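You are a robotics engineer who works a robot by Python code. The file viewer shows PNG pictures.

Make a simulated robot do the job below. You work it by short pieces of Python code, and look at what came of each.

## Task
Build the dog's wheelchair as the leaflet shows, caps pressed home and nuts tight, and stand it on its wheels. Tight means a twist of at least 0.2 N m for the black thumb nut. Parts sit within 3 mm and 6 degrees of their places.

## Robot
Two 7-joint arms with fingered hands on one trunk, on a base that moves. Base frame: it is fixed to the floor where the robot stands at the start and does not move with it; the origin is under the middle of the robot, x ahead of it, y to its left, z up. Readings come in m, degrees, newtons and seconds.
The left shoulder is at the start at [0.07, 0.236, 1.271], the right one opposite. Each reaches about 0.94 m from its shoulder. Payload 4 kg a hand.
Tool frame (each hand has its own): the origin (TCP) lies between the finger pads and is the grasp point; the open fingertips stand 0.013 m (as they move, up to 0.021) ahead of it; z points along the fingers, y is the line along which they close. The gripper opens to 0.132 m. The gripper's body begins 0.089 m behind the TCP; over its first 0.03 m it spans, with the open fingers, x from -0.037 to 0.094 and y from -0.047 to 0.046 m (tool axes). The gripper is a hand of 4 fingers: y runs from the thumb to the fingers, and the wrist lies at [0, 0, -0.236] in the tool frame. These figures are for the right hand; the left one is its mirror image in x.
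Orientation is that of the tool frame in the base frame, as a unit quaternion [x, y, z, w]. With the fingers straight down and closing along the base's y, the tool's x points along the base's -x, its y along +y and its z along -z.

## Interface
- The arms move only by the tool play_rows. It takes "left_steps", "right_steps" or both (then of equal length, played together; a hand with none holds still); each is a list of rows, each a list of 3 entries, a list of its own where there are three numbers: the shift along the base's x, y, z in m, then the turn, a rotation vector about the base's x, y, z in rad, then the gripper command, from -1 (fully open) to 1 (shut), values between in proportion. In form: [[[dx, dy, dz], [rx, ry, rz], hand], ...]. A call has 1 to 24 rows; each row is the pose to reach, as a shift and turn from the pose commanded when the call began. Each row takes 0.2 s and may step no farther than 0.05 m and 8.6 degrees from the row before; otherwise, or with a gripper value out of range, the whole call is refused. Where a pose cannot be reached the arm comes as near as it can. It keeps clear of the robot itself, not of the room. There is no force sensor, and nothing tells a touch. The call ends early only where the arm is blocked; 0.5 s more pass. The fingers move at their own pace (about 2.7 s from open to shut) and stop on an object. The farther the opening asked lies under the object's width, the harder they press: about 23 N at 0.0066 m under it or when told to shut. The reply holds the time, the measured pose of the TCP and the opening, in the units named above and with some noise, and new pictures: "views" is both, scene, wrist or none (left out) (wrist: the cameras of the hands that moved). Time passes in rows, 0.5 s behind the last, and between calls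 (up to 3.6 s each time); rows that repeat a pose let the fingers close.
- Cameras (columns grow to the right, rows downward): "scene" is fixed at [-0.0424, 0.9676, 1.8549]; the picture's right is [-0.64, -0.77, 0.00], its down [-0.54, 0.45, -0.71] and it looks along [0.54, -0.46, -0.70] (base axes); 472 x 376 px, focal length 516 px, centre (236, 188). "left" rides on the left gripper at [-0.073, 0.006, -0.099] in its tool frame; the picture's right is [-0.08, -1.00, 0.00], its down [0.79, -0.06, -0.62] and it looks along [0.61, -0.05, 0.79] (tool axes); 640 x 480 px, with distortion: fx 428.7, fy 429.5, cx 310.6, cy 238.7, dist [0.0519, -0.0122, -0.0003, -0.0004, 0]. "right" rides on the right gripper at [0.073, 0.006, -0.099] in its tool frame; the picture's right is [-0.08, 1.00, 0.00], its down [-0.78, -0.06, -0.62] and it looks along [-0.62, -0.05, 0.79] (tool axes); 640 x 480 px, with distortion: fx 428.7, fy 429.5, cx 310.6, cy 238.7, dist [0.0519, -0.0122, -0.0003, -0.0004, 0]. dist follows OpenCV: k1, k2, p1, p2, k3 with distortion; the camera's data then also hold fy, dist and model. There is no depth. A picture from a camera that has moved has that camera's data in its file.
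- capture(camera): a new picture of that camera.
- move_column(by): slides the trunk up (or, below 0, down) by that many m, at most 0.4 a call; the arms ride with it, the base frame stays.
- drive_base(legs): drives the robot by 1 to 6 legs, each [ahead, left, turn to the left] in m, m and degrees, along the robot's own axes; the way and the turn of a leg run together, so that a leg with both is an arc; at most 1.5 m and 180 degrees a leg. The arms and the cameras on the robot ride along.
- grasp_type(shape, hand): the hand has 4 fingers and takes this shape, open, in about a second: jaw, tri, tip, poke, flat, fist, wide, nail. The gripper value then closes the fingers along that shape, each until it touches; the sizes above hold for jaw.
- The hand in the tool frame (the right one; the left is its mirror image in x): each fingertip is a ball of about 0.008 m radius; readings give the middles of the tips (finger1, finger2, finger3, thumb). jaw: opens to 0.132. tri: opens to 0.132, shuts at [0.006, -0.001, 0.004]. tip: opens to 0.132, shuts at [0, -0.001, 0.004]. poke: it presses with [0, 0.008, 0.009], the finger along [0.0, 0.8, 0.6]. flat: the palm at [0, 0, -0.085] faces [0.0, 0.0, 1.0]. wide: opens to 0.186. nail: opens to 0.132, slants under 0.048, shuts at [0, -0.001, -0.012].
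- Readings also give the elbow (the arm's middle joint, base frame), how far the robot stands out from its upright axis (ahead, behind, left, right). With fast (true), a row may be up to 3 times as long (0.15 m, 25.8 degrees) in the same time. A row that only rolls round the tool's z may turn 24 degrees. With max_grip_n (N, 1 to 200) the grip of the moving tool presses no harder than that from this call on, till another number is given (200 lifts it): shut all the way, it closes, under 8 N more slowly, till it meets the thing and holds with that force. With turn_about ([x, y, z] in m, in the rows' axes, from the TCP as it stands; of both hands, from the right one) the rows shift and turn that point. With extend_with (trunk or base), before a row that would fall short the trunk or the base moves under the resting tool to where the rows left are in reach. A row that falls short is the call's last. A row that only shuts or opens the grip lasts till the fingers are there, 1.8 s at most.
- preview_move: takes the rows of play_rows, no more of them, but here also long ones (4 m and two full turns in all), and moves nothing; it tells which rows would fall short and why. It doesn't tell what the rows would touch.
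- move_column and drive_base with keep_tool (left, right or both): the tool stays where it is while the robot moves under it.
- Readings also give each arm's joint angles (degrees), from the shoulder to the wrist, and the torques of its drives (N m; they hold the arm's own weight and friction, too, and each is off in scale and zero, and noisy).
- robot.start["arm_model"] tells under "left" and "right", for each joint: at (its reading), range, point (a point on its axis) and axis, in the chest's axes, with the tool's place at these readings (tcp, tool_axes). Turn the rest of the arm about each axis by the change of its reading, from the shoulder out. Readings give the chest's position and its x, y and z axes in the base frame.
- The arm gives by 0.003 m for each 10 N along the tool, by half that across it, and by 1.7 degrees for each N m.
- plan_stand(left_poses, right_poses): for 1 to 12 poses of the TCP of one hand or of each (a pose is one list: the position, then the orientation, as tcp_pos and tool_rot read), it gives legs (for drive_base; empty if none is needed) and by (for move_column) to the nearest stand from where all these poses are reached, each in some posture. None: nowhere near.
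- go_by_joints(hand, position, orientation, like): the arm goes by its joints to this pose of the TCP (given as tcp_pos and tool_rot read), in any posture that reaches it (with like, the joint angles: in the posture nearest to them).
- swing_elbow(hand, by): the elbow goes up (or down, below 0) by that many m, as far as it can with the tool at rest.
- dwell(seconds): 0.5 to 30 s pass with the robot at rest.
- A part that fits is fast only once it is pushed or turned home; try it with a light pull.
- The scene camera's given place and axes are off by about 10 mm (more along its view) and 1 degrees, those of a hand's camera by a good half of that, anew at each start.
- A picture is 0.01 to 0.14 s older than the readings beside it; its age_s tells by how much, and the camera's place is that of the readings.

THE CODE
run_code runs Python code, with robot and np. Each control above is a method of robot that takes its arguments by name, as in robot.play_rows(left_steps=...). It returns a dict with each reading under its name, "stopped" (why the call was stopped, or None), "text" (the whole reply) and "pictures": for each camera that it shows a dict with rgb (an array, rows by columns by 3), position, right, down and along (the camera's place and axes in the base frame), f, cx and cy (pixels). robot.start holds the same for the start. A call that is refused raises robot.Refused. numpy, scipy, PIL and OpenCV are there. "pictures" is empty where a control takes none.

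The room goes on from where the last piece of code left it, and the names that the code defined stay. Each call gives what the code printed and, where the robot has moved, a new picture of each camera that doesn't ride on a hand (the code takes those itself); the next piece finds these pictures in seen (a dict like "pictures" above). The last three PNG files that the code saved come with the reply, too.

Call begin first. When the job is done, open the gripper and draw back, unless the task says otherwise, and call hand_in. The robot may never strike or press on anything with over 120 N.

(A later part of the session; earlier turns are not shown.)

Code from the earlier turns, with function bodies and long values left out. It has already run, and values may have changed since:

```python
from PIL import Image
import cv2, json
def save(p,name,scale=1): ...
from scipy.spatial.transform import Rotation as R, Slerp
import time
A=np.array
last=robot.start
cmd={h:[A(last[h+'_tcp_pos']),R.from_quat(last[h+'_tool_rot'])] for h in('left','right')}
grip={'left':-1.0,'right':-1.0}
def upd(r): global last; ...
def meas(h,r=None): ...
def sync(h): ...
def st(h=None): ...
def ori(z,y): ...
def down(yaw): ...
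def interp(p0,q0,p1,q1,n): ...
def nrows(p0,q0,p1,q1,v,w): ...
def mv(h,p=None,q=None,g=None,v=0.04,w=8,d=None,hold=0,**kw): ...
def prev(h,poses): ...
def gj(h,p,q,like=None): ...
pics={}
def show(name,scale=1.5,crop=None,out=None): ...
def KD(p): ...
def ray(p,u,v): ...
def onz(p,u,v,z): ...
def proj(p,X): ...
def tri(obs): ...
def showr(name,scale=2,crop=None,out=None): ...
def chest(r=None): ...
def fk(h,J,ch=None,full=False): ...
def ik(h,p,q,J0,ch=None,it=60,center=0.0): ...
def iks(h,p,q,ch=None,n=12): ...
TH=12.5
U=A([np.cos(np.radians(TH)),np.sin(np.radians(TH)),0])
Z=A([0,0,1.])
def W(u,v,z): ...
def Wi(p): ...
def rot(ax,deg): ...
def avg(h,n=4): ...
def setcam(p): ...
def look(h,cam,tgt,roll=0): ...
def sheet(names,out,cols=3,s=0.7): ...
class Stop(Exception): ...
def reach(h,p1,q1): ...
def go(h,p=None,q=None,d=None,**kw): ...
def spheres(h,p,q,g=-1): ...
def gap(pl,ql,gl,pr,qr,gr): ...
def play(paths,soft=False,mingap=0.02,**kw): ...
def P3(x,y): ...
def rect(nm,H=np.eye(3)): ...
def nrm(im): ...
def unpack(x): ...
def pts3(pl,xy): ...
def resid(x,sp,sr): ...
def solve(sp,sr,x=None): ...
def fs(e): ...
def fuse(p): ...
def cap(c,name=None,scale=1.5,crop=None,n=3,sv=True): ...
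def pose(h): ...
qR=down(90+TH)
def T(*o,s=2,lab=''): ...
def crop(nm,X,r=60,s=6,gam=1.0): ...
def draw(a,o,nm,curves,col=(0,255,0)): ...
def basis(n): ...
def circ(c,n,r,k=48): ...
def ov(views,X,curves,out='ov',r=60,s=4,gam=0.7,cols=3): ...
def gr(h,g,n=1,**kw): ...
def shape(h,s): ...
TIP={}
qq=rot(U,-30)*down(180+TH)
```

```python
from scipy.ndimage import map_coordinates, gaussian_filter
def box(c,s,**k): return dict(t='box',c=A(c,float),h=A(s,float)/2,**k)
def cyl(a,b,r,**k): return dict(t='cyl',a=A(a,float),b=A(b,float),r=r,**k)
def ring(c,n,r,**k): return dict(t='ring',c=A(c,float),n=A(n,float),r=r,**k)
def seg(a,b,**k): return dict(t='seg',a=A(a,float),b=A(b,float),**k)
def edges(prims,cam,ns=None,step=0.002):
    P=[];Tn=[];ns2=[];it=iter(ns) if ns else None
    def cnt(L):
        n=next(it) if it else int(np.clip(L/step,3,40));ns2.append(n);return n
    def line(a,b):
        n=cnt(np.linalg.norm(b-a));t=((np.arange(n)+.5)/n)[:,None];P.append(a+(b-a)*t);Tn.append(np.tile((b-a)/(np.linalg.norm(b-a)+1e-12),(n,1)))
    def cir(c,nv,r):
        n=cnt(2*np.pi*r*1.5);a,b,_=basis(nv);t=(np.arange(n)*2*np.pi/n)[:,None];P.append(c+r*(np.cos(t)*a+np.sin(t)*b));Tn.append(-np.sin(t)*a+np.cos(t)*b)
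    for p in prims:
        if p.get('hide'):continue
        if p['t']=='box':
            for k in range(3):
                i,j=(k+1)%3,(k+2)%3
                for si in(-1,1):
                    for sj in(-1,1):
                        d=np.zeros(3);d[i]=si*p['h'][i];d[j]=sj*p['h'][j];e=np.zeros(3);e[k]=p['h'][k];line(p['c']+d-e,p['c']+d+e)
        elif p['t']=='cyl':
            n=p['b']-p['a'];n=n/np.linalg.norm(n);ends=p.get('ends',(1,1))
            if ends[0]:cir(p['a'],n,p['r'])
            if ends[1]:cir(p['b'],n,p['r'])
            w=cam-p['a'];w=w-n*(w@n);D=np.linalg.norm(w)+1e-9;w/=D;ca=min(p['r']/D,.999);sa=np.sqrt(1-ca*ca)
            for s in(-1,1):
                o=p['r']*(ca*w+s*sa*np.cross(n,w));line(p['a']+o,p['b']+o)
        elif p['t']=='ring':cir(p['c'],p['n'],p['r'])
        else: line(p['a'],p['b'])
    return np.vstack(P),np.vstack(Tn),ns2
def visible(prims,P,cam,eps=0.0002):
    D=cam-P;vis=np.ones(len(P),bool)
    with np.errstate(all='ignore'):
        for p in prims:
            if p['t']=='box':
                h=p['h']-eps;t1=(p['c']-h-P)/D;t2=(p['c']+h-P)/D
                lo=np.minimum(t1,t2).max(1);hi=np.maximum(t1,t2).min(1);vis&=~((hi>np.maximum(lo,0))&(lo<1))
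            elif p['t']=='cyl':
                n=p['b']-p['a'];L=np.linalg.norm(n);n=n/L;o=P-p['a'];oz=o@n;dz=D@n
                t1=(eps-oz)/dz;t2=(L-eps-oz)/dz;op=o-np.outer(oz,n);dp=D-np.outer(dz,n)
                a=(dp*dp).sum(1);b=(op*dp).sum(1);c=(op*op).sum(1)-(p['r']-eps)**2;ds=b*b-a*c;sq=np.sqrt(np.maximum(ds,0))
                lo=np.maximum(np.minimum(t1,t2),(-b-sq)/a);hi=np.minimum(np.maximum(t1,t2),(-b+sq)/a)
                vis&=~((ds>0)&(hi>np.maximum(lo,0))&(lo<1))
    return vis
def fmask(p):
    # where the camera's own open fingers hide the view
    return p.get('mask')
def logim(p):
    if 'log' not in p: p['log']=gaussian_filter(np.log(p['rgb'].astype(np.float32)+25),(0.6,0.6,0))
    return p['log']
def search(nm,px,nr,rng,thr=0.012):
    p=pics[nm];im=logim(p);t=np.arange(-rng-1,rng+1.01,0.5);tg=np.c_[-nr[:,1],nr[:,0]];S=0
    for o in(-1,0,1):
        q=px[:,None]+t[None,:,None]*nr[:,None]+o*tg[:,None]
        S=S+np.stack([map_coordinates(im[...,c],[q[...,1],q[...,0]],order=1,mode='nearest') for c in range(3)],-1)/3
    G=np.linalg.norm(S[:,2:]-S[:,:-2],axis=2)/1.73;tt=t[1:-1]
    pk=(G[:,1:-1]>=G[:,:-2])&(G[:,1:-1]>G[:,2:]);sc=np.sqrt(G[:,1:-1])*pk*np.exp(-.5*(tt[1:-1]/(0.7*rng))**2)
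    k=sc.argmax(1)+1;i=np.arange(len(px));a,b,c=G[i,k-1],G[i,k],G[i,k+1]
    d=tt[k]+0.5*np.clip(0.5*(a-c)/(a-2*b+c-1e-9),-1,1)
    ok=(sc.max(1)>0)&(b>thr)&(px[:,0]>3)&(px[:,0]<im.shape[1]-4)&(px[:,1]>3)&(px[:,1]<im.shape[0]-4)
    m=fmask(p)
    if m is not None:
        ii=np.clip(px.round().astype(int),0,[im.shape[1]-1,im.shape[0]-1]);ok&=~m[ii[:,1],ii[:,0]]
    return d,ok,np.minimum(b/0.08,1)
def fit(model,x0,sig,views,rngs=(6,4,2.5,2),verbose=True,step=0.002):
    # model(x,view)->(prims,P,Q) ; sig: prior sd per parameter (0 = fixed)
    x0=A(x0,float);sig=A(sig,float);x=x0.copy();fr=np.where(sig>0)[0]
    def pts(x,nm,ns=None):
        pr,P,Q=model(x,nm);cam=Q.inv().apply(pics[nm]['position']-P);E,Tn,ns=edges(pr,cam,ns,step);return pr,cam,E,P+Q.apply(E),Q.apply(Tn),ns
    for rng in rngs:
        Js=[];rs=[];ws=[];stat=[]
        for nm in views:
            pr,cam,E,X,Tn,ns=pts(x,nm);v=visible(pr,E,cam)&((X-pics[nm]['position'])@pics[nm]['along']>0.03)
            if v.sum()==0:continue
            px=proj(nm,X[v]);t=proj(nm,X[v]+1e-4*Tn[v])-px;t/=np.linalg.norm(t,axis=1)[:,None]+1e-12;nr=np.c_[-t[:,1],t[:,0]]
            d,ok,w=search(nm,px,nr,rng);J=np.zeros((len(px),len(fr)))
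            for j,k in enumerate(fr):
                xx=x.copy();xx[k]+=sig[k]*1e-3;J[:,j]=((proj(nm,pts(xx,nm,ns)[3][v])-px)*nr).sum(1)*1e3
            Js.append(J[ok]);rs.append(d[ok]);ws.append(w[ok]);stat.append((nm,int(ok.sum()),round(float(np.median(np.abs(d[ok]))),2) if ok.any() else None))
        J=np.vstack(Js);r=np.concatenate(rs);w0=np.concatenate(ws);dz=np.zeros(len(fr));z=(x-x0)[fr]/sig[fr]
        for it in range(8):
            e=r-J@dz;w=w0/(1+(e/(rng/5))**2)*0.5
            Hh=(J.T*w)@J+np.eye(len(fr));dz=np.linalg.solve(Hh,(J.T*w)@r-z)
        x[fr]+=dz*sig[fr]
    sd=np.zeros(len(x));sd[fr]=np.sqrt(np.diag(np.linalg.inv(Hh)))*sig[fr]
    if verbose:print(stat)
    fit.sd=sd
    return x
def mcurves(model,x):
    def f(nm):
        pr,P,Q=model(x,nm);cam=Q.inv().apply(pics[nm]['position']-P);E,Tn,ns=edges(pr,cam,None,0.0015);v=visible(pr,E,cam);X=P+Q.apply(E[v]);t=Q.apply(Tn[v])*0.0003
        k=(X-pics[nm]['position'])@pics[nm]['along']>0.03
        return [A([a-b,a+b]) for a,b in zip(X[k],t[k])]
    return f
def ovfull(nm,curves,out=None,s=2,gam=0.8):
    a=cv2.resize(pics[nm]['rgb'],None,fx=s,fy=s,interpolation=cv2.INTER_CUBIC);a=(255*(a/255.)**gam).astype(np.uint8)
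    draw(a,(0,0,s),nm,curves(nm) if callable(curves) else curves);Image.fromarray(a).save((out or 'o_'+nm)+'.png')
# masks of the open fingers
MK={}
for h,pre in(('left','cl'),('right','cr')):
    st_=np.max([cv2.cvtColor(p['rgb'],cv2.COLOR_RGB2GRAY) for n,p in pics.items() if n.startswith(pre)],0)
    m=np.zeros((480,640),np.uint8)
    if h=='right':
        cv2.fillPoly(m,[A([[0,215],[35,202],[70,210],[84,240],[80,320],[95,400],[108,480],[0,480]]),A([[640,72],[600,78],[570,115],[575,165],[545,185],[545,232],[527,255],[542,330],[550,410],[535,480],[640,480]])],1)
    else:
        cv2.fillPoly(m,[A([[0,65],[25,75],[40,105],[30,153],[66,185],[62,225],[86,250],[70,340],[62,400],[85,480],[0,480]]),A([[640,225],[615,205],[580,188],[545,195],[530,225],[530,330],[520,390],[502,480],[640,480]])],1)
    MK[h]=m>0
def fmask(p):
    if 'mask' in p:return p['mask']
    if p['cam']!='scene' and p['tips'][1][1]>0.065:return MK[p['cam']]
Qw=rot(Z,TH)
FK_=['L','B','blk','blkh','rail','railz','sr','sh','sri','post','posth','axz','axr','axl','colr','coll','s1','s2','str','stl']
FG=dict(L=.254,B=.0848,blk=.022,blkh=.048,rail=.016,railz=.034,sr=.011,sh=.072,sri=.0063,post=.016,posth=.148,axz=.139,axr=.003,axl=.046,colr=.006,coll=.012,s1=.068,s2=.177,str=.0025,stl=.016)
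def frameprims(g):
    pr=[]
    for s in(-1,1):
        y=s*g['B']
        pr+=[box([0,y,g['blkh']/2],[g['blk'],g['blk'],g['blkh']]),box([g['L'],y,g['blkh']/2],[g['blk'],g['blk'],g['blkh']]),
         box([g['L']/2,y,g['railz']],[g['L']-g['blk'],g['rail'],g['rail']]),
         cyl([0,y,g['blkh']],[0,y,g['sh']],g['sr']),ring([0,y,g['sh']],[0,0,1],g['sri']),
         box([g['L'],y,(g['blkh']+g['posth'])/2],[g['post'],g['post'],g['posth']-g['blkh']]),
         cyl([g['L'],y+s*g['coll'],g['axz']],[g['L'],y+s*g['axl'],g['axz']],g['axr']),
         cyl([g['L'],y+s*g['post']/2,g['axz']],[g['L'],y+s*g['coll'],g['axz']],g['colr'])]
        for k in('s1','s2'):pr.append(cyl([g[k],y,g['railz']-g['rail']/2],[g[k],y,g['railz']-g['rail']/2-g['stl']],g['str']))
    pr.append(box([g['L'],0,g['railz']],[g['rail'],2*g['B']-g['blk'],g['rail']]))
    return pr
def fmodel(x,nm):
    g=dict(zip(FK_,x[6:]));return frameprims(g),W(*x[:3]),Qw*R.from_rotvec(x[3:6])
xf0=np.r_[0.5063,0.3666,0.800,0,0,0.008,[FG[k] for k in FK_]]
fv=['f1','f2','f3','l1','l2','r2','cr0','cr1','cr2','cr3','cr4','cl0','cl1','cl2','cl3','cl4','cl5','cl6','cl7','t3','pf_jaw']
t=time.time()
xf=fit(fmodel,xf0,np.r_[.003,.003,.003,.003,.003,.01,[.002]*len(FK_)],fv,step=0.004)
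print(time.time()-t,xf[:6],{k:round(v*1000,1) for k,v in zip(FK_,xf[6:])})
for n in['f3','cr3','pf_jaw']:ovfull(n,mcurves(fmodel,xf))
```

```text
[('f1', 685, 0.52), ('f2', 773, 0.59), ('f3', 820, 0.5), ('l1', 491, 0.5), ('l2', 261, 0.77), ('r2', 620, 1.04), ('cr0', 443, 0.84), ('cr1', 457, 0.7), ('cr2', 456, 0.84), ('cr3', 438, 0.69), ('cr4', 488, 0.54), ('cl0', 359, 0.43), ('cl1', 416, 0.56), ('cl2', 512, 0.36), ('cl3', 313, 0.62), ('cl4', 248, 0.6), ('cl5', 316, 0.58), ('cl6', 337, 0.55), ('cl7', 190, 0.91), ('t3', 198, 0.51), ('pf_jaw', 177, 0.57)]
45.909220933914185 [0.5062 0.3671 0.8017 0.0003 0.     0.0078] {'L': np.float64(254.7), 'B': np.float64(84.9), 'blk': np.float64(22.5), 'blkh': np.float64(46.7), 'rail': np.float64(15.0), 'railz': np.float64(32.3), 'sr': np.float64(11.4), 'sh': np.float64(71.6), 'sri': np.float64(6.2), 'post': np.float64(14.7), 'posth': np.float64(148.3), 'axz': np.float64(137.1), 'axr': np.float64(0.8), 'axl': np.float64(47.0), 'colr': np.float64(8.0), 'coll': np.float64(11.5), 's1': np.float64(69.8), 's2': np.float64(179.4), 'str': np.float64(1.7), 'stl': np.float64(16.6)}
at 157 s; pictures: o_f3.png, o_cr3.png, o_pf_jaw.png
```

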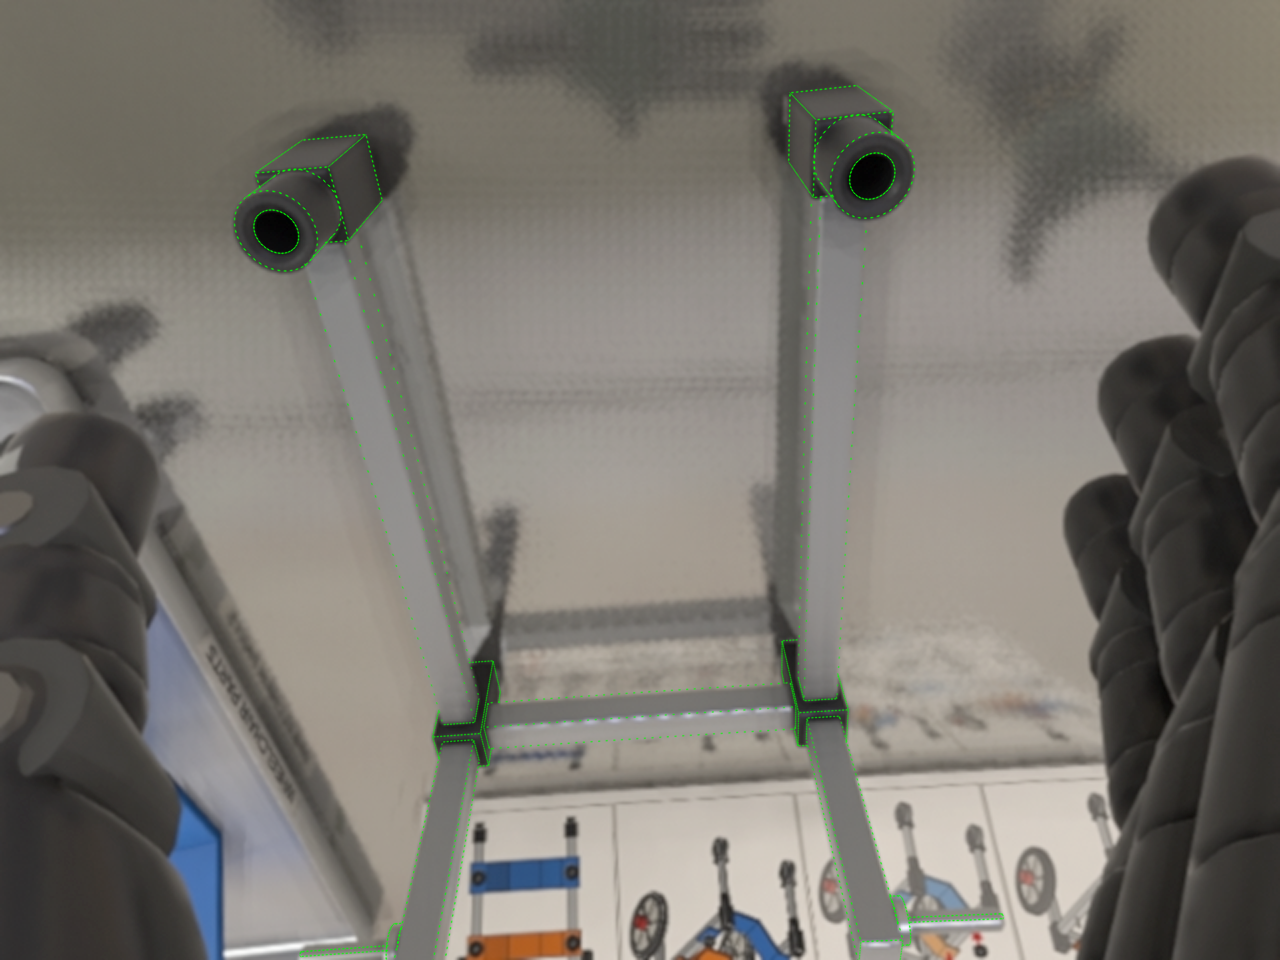

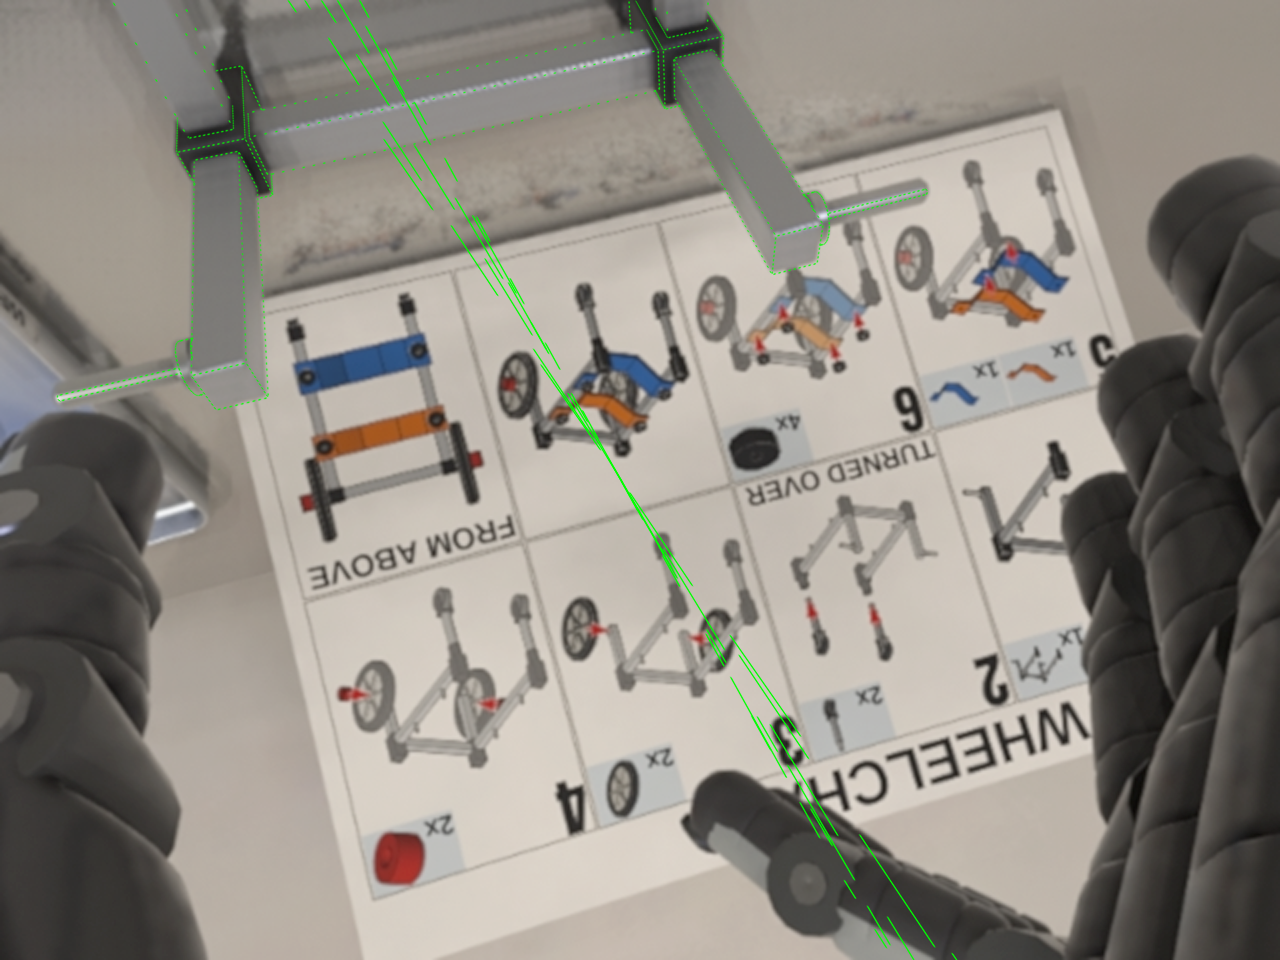

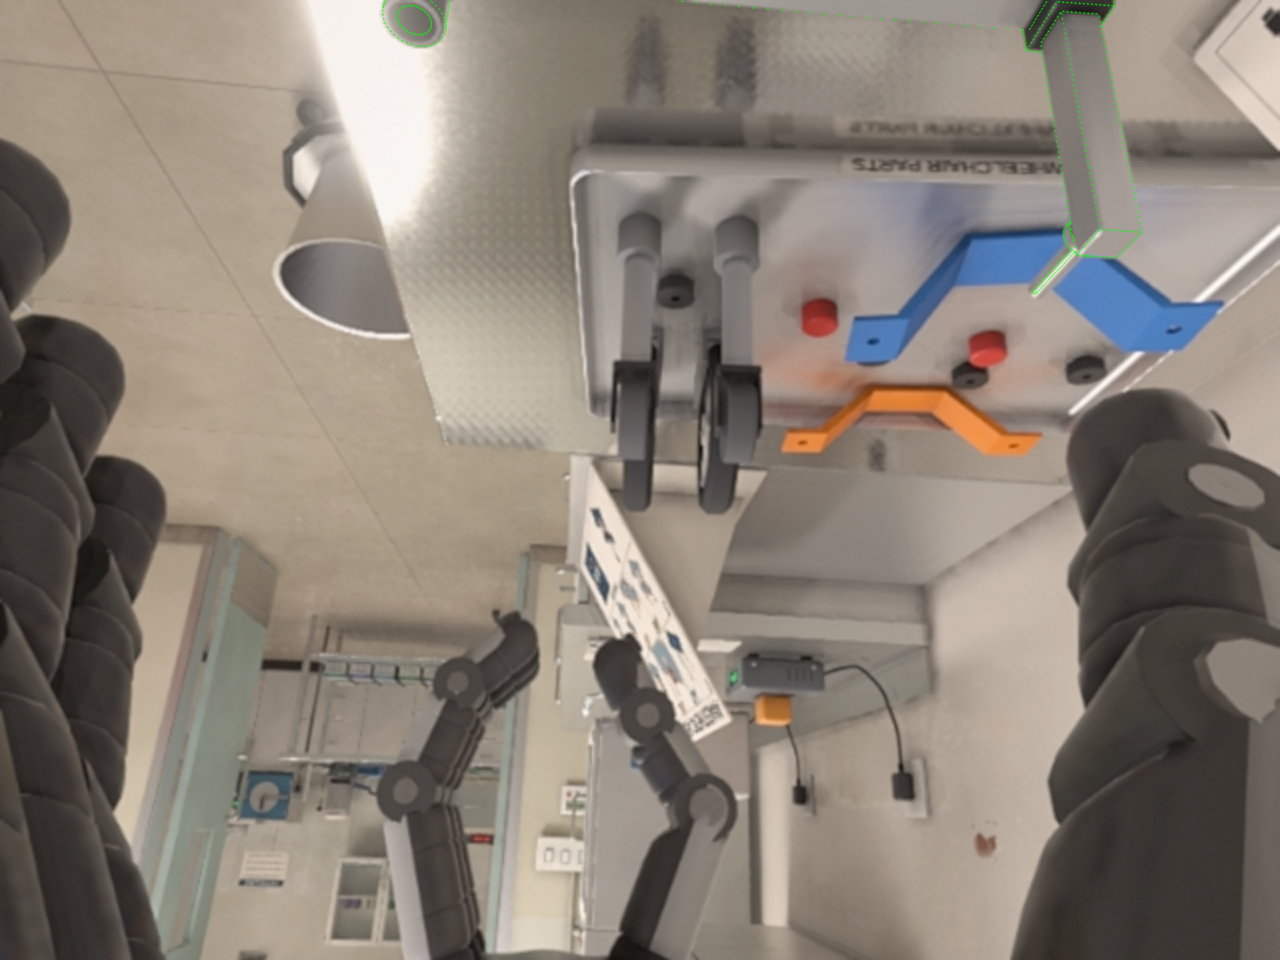

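```python
_vis=visible
def infov(nm,X):
    p=pics[nm];d=X-p['position'];z=d@p['along'];return (z>0.03)&(np.abs(d@p['right'])<0.85*z)&(np.abs(d@p['down'])<0.65*z)
def fit(model,x0,sig,views,rngs=(6,4,2.5,2),verbose=True,step=0.002):
    x0=A(x0,float);sig=A(sig,float);x=x0.copy();fr=np.where(sig>0)[0]
    def pts(x,nm,ns=None):
        pr,P,Q=model(x,nm);cam=Q.inv().apply(pics[nm]['position']-P);E,Tn,ns=edges(pr,cam,ns,step);return pr,cam,E,P+Q.apply(E),Q.apply(Tn),ns
    for rng in rngs:
        Js=[];rs=[];ws=[];stat=[]
        for nm in views:
            pr,cam,E,X,Tn,ns=pts(x,nm);v=visible(pr,E,cam)&infov(nm,X)
            if v.sum()==0:continue
            px=proj(nm,X[v]);t=proj(nm,X[v]+1e-4*Tn[v])-px;t/=np.linalg.norm(t,axis=1)[:,None]+1e-12;nr=np.c_[-t[:,1],t[:,0]]
            d,ok,w=search(nm,px,nr,rng);J=np.zeros((len(px),len(fr)))
            for j,k in enumerate(fr):
                xx=x.copy();xx[k]+=sig[k]*1e-3;J[:,j]=((proj(nm,pts(xx,nm,ns)[3][v])-px)*nr).sum(1)*1e3
            Js.append(J[ok]);rs.append(d[ok]);ws.append(w[ok]);stat.append((nm,int(ok.sum()),round(float(np.median(np.abs(d[ok]))),2) if ok.any() else None))
        J=np.vstack(Js);r=np.concatenate(rs);w0=np.concatenate(ws);dz=np.zeros(len(fr));z=(x-x0)[fr]/sig[fr]
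        for it in range(8):
            e=r-J@dz;w=w0/(1+(e/(rng/5))**2)*0.5
            Hh=(J.T*w)@J+np.eye(len(fr));dz=np.linalg.solve(Hh,(J.T*w)@r-z)
        x[fr]+=dz*sig[fr]
    sd=np.zeros(len(x));sd[fr]=np.sqrt(np.diag(np.linalg.inv(Hh)))*sig[fr]
    if verbose:print(stat)
    fit.sd=sd
    return x
def mcurves(model,x):
    def f(nm):
        pr,P,Q=model(x,nm);cam=Q.inv().apply(pics[nm]['position']-P);E,Tn,ns=edges(pr,cam,None,0.0015);v=visible(pr,E,cam);X=P+Q.apply(E[v]);t=Q.apply(Tn[v])*0.0003
        k=infov(nm,X)
        return [A([a-b,a+b]) for a,b in zip(X[k],t[k])]
    return f
FG=dict(zip(FK_,map(float,xf[6:])));FG.update(axr=.0035,axz=.1375,str=.0025,L=.255,B=.085,s1=.070,s2=.180);xf[6:]=[FG[k] for k in FK_]
CK=['wr','wt','fw','fo','fb','ft','bw','sr','stz','str']
CG=dict(wr=.022,wt=.015,fw=.016,fo=.024,fb=-.030,ft=.005,bw=.02,sr=.008,stz=-.108,str=.012)
def casprims(g,c=np.zeros(3)):
    # origin at the wheel's middle, x along its axle, z up (peg down)
    pr=[cyl(c+[-g['wt']/2,0,0],c+[g['wt']/2,0,0],g['wr']),box(c+[0,0,g['fb']+.002],[g['fo'],g['bw'],.004]),cyl(c+[0,0,g['fb']],c+[0,0,g['stz']],g['sr'])]
    for s in(-1,1):pr.append(box(c+[s*(g['fo']/2-.0012),0,(g['fb']+g['ft'])/2],[.0024,g['fw'],g['ft']-g['fb']]))
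    return pr
def cmodel(x,nm):
    g=dict(zip(CK,x[6:]));c2=A([x[4],x[5],0]);pr=casprims(g)+casprims(g,c2)
    for c in(np.zeros(3),c2):pr.append(cyl(c+[0,0,g['stz']],c+[0,0,-.131],g['str']))
    return pr,W(*x[:3]),Qw*rot(Z,np.degrees(x[3]))
xc0=np.r_[0.612,0.086,0.937,0.08,0.060,0,[CG[k] for k in CK]]
cv=['t1','t2','t3','r2','pf_jaw','pf_tip','h_jaw']
xc=fit(cmodel,xc0,np.r_[.003,.003,.003,.05,.003,.003,[.003]*len(CK)],cv[:6],rngs=(8,6,4,2.5,2))
print(xc[:6],{k:round(float(v)*1000,1) for k,v in zip(CK,xc[6:])})
ov(cv[:5]+['s0'],W(0.64,0.09,0.90),mcurves(cmodel,xc),r=110,s=2)
ov(['cr3','f1','cr0','cr1','cr4','t3'],W(0.762,0.258,0.939),mcurves(fmodel,xf),r=45,s=5,out='ov2',gam=1.2)
ov(['cr3','f1','cr0','cr1','cr4','t3'],W(0.762,0.258,0.939),[],r=45,s=5,out='ov3',gam=1.2)
```

```text
[('t1', 572, 0.46), ('t2', 207, 0.76), ('t3', 502, 0.44), ('r2', 627, 1.08), ('pf_jaw', 834, 0.65), ('pf_tip', 839, 0.67)]
[0.6101 0.0861 0.9372 0.0741 0.0595 0.0001] {'wr': 22.1, 'wt': 15.8, 'fw': 16.6, 'fo': 26.4, 'fb': -31.9, 'ft': 5.2, 'bw': 20.9, 'sr': 8.9, 'stz': -108.0, 'str': 14.0}
at 157 s; pictures: ov.png, ov2.png, ov3.png
```

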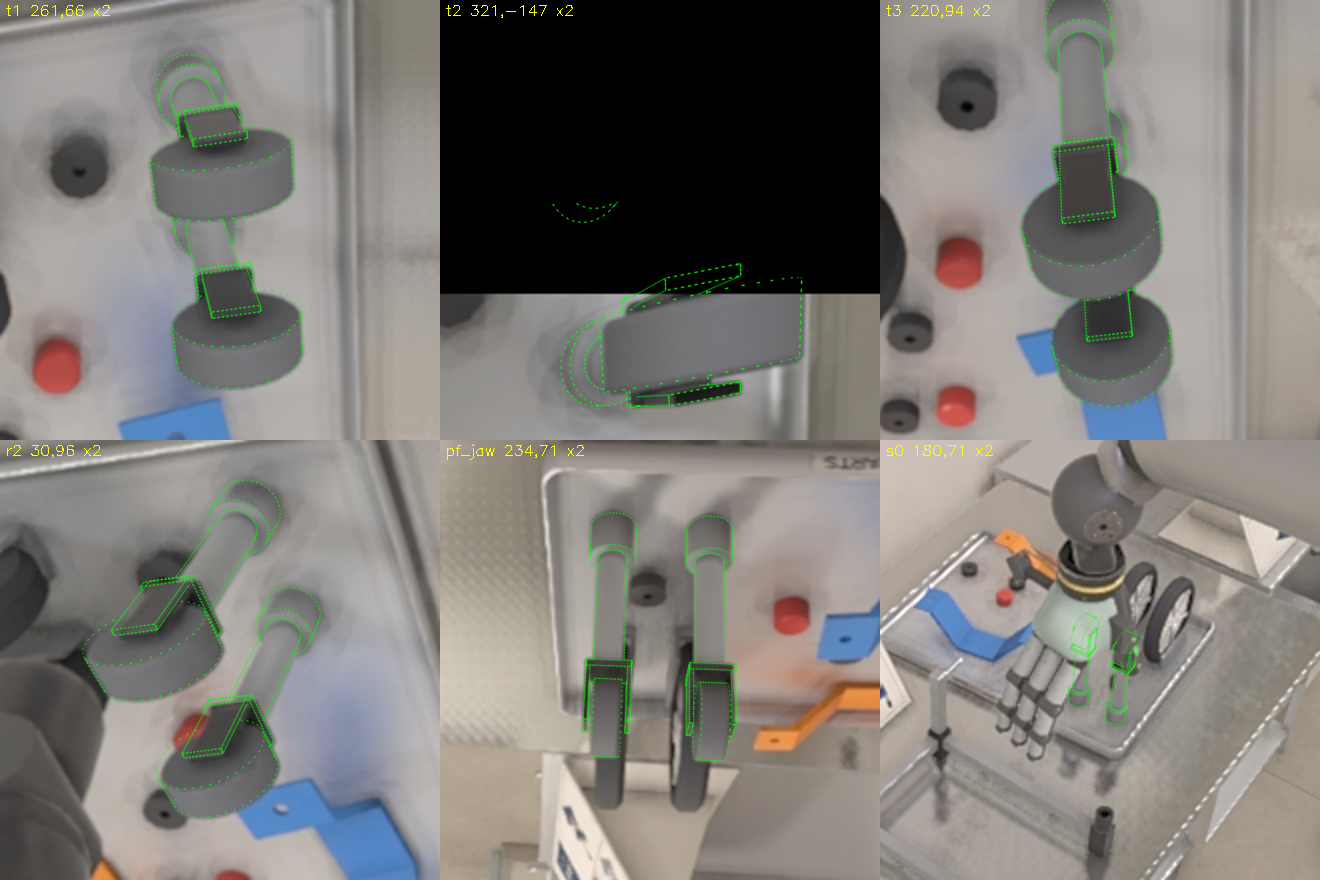

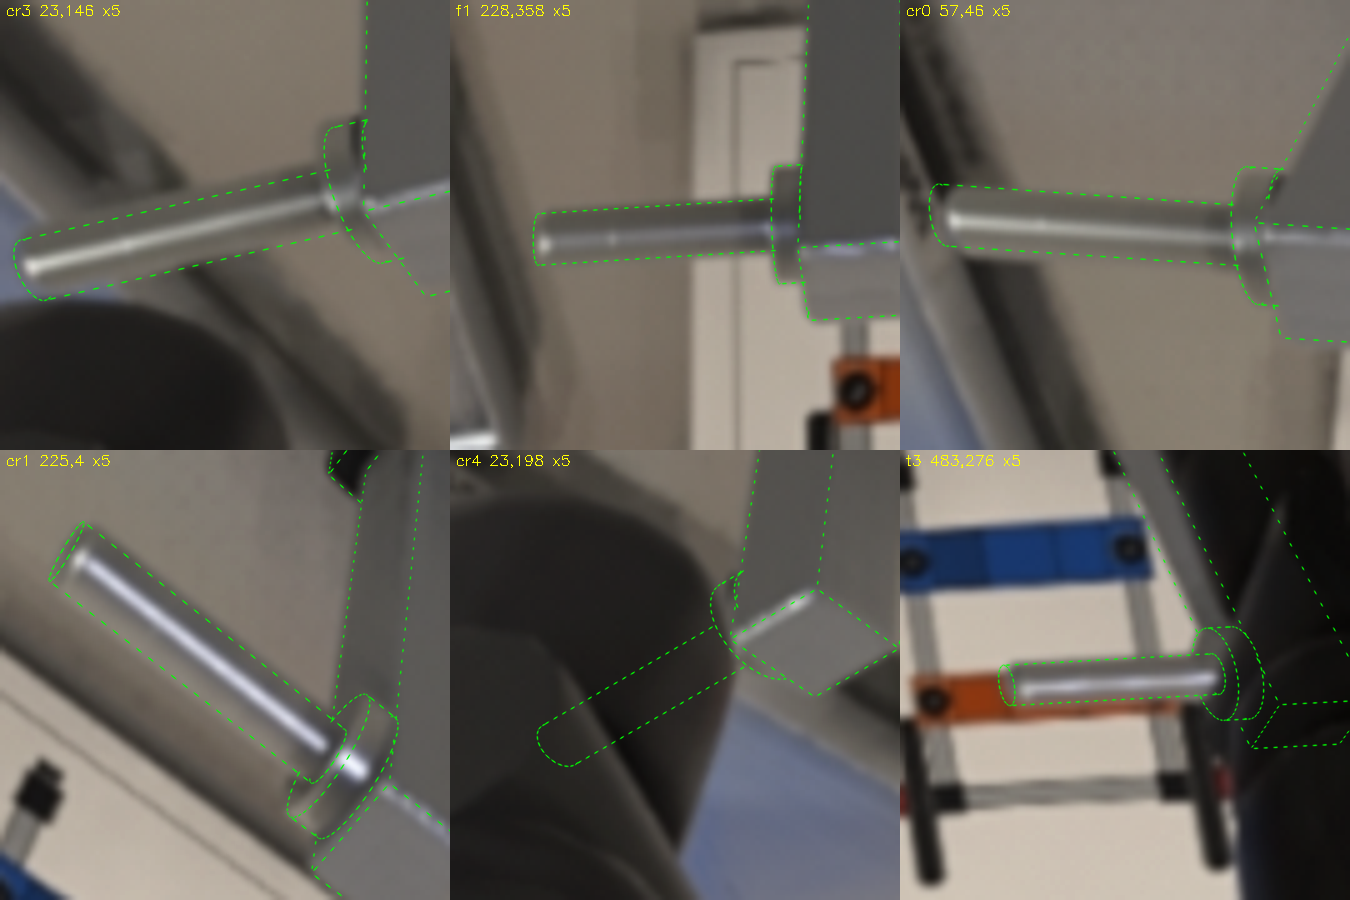

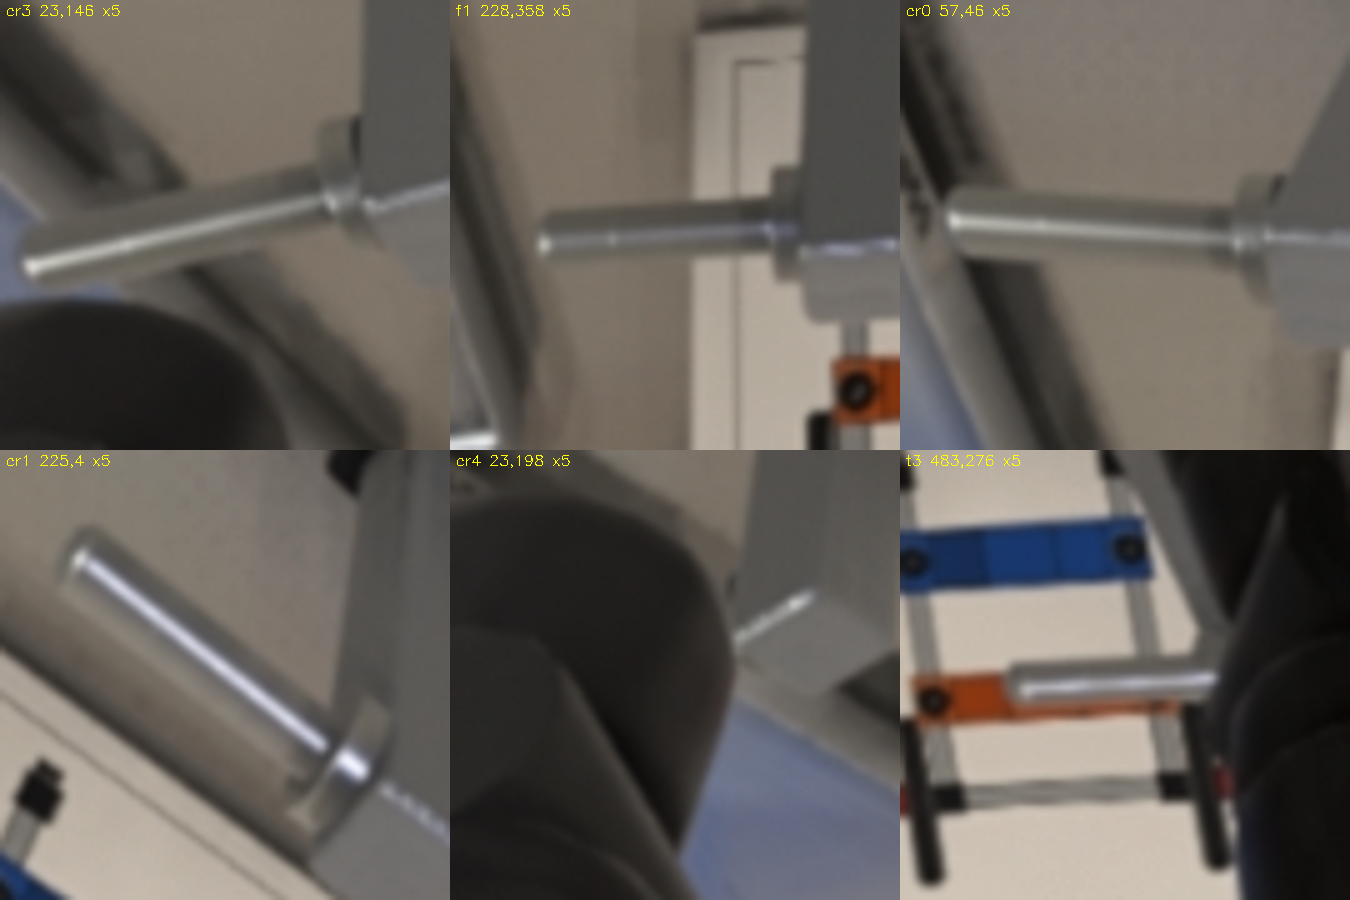

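```python
FG.update(axr=.004,axl=.0465);xf[6:]=[FG[k] for k in FK_]
CG=dict(zip(CK,map(float,xc[6:])))
def G(w): return float(np.clip(1-w/0.066,-1,1))
def fs(h): cmd[h]=list(pose(h))
def pm(h,p=None,q=None,d=None,tol=0.0006,it=3,**kw):
    p0,q0=cmd[h];p1=(A(p,float) if p is not None else p0)+(A(d,float) if d is not None else 0);q1=q if q is not None else q0
    go(h,p1,q1,hold=1,**kw)
    for i in range(it):
        a,b=pose(h);e=a-p1;er=(b*q1.inv()).as_rotvec()
        if np.linalg.norm(e)<tol and np.degrees(np.linalg.norm(er))<0.2:break
        k=0.8;cmd[h]=[p1+k*e,R.from_rotvec(k*er)*q1]
        mv(h,p1,q1,hold=1,**{a:b for a,b in kw.items() if a in('mingap',)})
    a,b=pose(h);print(h,'at',Wi(a),'err',(Wi(a-p1)*1000).round(1),np.degrees((b*q1.inv()).as_rotvec()).round(2),'J',last[h+'_joint angles'])
def fpt(x,p): _,P,Q=fmodel(x,None);return P+Q.apply(p)
sockR=fpt(xf,[0,-FG['B'],FG['sh']]);sockL=fpt(xf,[0,FG['B'],FG['sh']]);print(Wi(sockR),Wi(sockL))
go('left',W(0.56,0.72,1.05),qq)
shape('right','tip');gr('right',G(0.037))
cas=[W(*xc[:3]),W(*xc[:3])+(Qw*rot(Z,np.degrees(xc[3]))).apply([xc[4],xc[5],0])]
qpick=down(180+TH+np.degrees(xc[3]));qplace=down(90+TH+np.degrees(xf[5]))
pm('right',cas[0]+[0,0,0.07],qpick)
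prev('right',[(cas[0]+[0,0,0.0],qpick),(cas[0]+[0,0,0.1],qpick),(sockL+[0,0,0.16],qplace),(sockL+[0,0,0.09],qplace)])
cap('right','a1',2)
```

```text
[0.5068 0.2821 0.8733] [0.5055 0.4521 0.8733]
right at [0.6096 0.0871 1.0078] err [-0.5  1.   0.6] [0.23 0.03 0.09] J [124.3, 28.1, -128.5, 109.4, -60.5, 21.4, -17.7]
every row is in reach
right fingertips at the last pose, as now bent (base frame): [[0.35, 0.646, 0.975], [0.389, 0.578, 0.958], [0.395, 0.657, 0.976], [0.401, 0.524, 0.96]]
at 166 s; pictures: scene, a1.png
```

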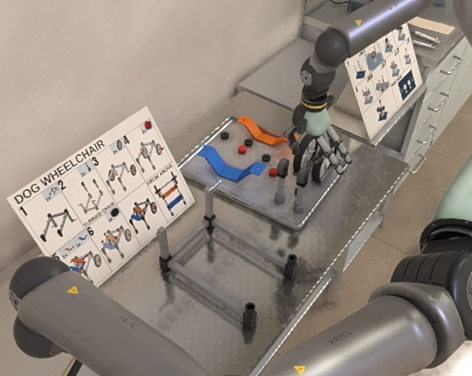

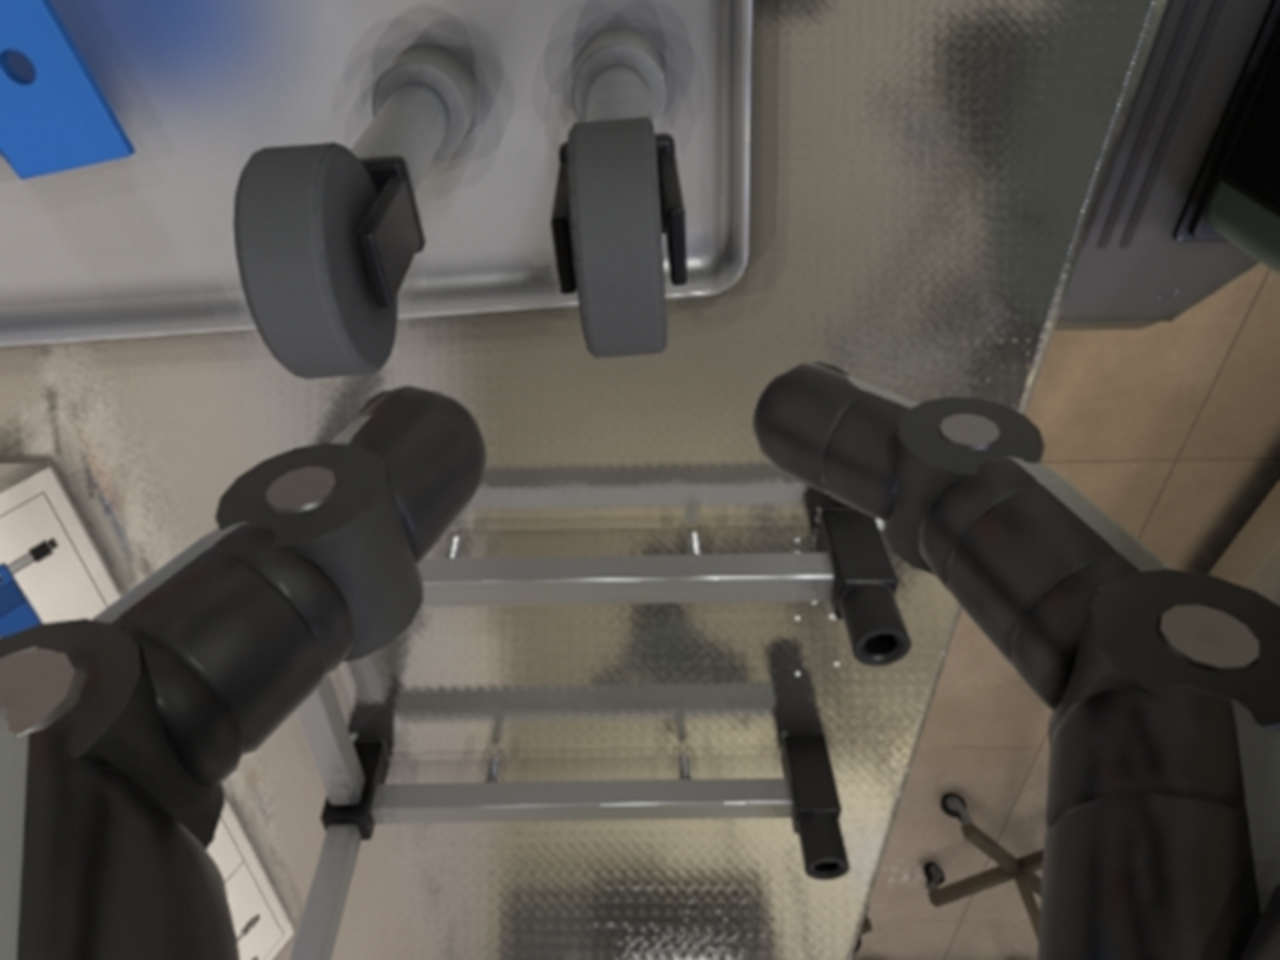

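```python
def tipc(nm,h=None,r=(.008,.008,.008,.009)):
    p=pics[nm];P,Q=p['pose'];out=[]
    for t,rr in zip(p['tips'],r):
        c=P+Q.apply(t);out.append(circ(c,c-p['position'],rr))
    return out
xc1=fit(cmodel,xc,np.r_[.002,.002,.002,.02,0,0,[0]*len(CK)],['a1','t1','t3'],rngs=(6,4,2.5,2));print(xc1[:4]-xc[:4])
xc2=fit(cmodel,xc,np.r_[.002,.002,.0003,.02,0,0,[0]*len(CK)],['a1'],rngs=(6,4,2.5,2));print(xc2[:4]-xc[:4])
ovfull('a1',mcurves(cmodel,xc)('a1')+tipc('a1')+mcurves(fmodel,xf)('a1'))
print(pics['a1']['tips'])
```

```text
[('a1', 558, 0.96), ('t1', 563, 0.45), ('t3', 510, 0.46)]
[-0.0002 -0.0001  0.0009  0.0007]
[('a1', 590, 0.58)]
[-0.001   0.001  -0.0001 -0.0027]
[[ 0.0218  0.102  -0.0122]
 [ 0.0001  0.0266  0.0053]
 [-0.0228  0.103  -0.0133]
 [ 0.0002 -0.0282  0.0033]]
at 166 s; pictures: o_a1.png
```

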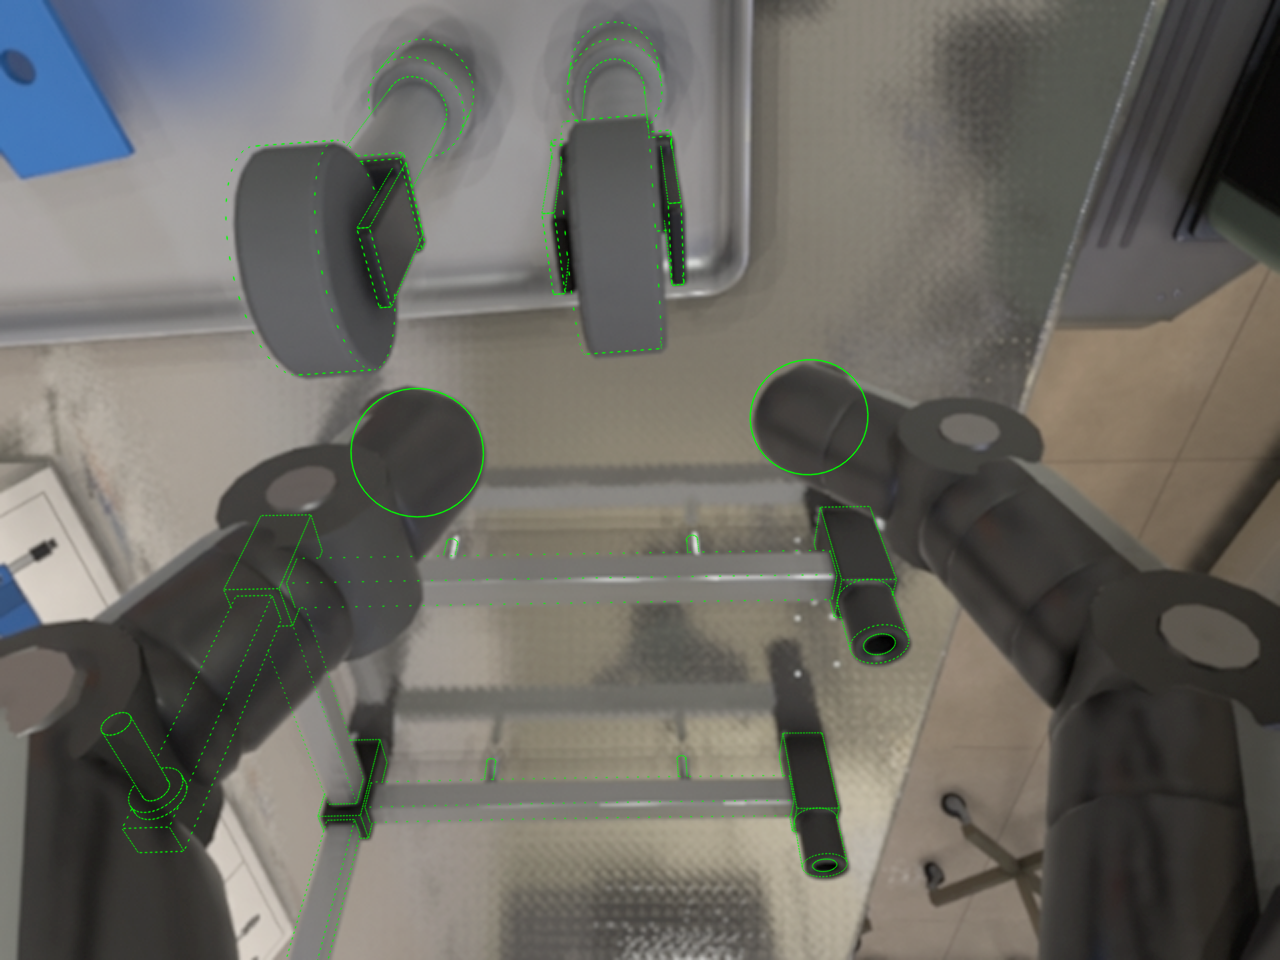

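```python
c=cas[0]+W(-0.0005,0.0004,0)
pm('right',c+[0,0,0.0015],qpick,v=0.015)
cap('right','a2',sv=False)
print(gr('right',G(0.027),max_grip_n=200),A(last['right_fingertips']))
print(gr('right',1.0),A(last['right_fingertips']))
cap('right','a3',sv=False);st('right')
sheet(['a2','a3'],'sheet',2,1)
```

```text
right at [0.61   0.0871 0.9394] err [0.4 0.6 0.7] [-0.22 -0.33 -0.47] J [113.9, 28.2, -126.9, 107.5, -60.3, 12.3, -18.2]
0.0249 [[ 0.0232  0.1033 -0.0124]
 [ 0.0005  0.0209  0.0046]
 [-0.023   0.1007 -0.0106]
 [-0.0002 -0.0234  0.0048]]
0.0197 [[ 0.0233  0.0827  0.0025]
 [-0.0004  0.0195  0.0047]
 [-0.0233  0.0842  0.0015]
 [-0.0003 -0.0184  0.003 ]]
right t 173.1 p [0.5772 0.2167 0.9385] dp [ 0.7596  0.2984 -0.1923] dr [-0.23 -0.12 -0.48] w 0.0197 J [113.8, 28.2, -126.9, 107.4, -60.3, 12.4, -18.2]
at 173 s; pictures: scene, sheet.png
```

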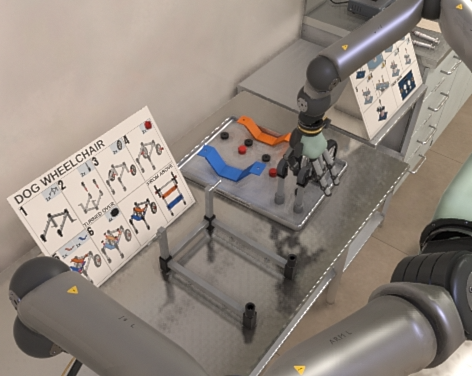

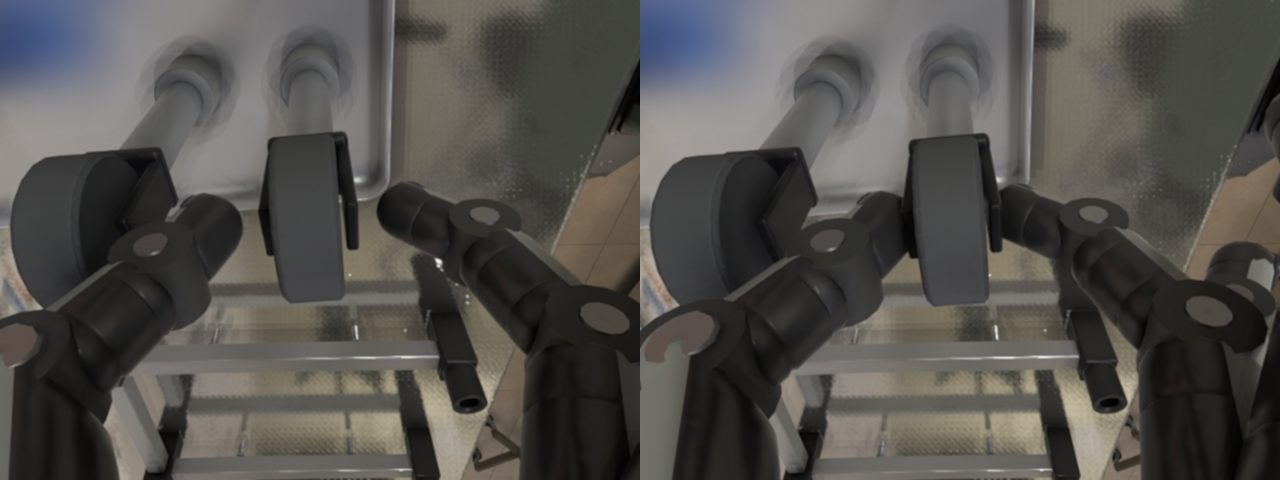

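```python
mv('right',d=[0,0,0.012],v=0.004);cap('right','a4',sv=False);st('right')
mv('right',d=[0,0,0.06],v=0.008);cap('right','a5',sv=False);st('right')
sheet(['a4','a5'],'sheet',2,1)
```

```text
right t 174.0 p [0.5772 0.218  0.9506] dp [ 0.7596  1.5984 -0.0923] dr [-0.21 -0.28 -0.48] w 0.0197 J [115.0, 28.5, -126.2, 107.9, -61.2, 13.4, -18.0]
right t 175.9 p [0.5782 0.2163 1.0136] dp [ 1.7596 -0.1016  2.9077] dr [-0.11 -0.34 -0.48] w 0.0197 J [121.3, 30.0, -122.9, 109.0, -66.2, 19.7, -18.5]
at 176 s; pictures: scene, sheet.png
```

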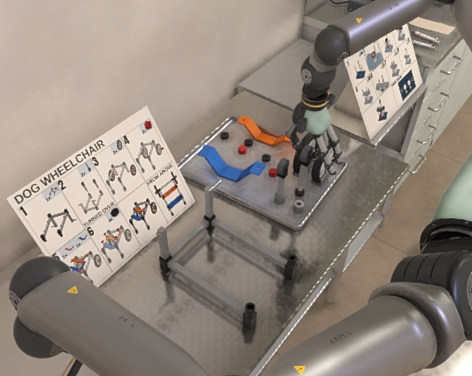

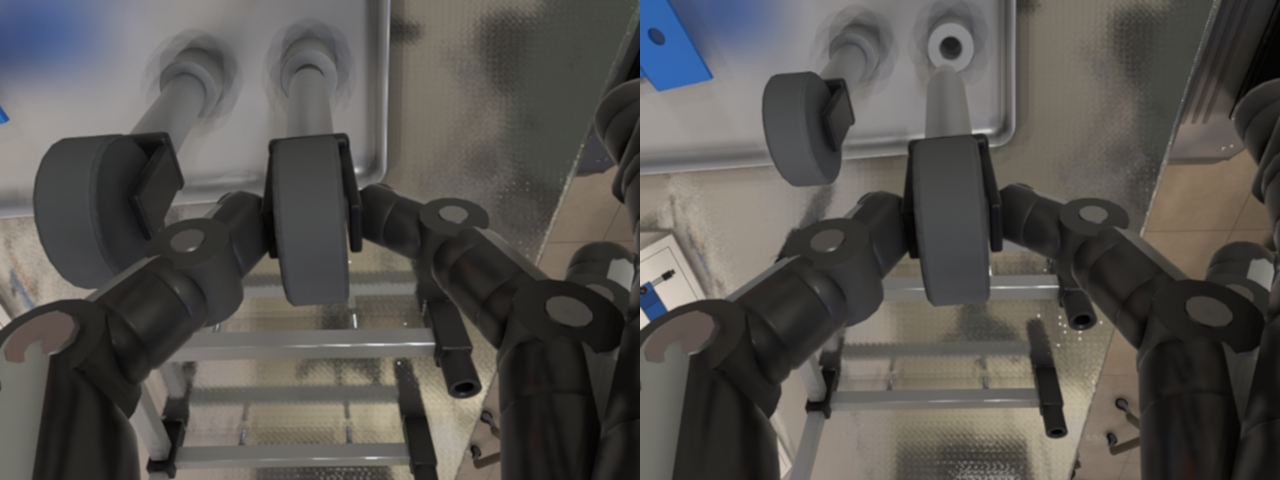

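```python
go('right',d=[0,0,0.035])
go('right',W(0.52,0.30,1.05),qplace,v=0.03,w=6)
pm('right',sockL+[0,0,0.15],qplace,v=0.025)
go('left',W(0.51,0.66,0.96),qq,hold=2)
cap('left','b1',2);cap('right','b2',2);st()
```

```text
right at [0.5072 0.4525 1.024 ] err [1.7 0.4 0.7] [0.07 0.07 0.42] J [115.4, -21.1, -104.0, 80.0, -70.5, 27.1, 101.9]
left t 185.4 p [0.3549 0.7554 0.9596] dp [-0.1608  0.6604 -0.4   ] dr [-0.03  0.21  0.22] w 0.1319 J [126.9, 87.0, -132.9, 104.7, -74.0, 28.5, -70.2]
right t 185.4 p [0.3968 0.5509 1.024 ] dp [1.1387 0.1208 0.6937] dr [0.23 0.03 0.38] w 0.0198 J [115.7, -21.0, -103.8, 79.8, -70.7, 27.4, 101.7]
at 185 s; pictures: scene, b1.png, b2.png
```

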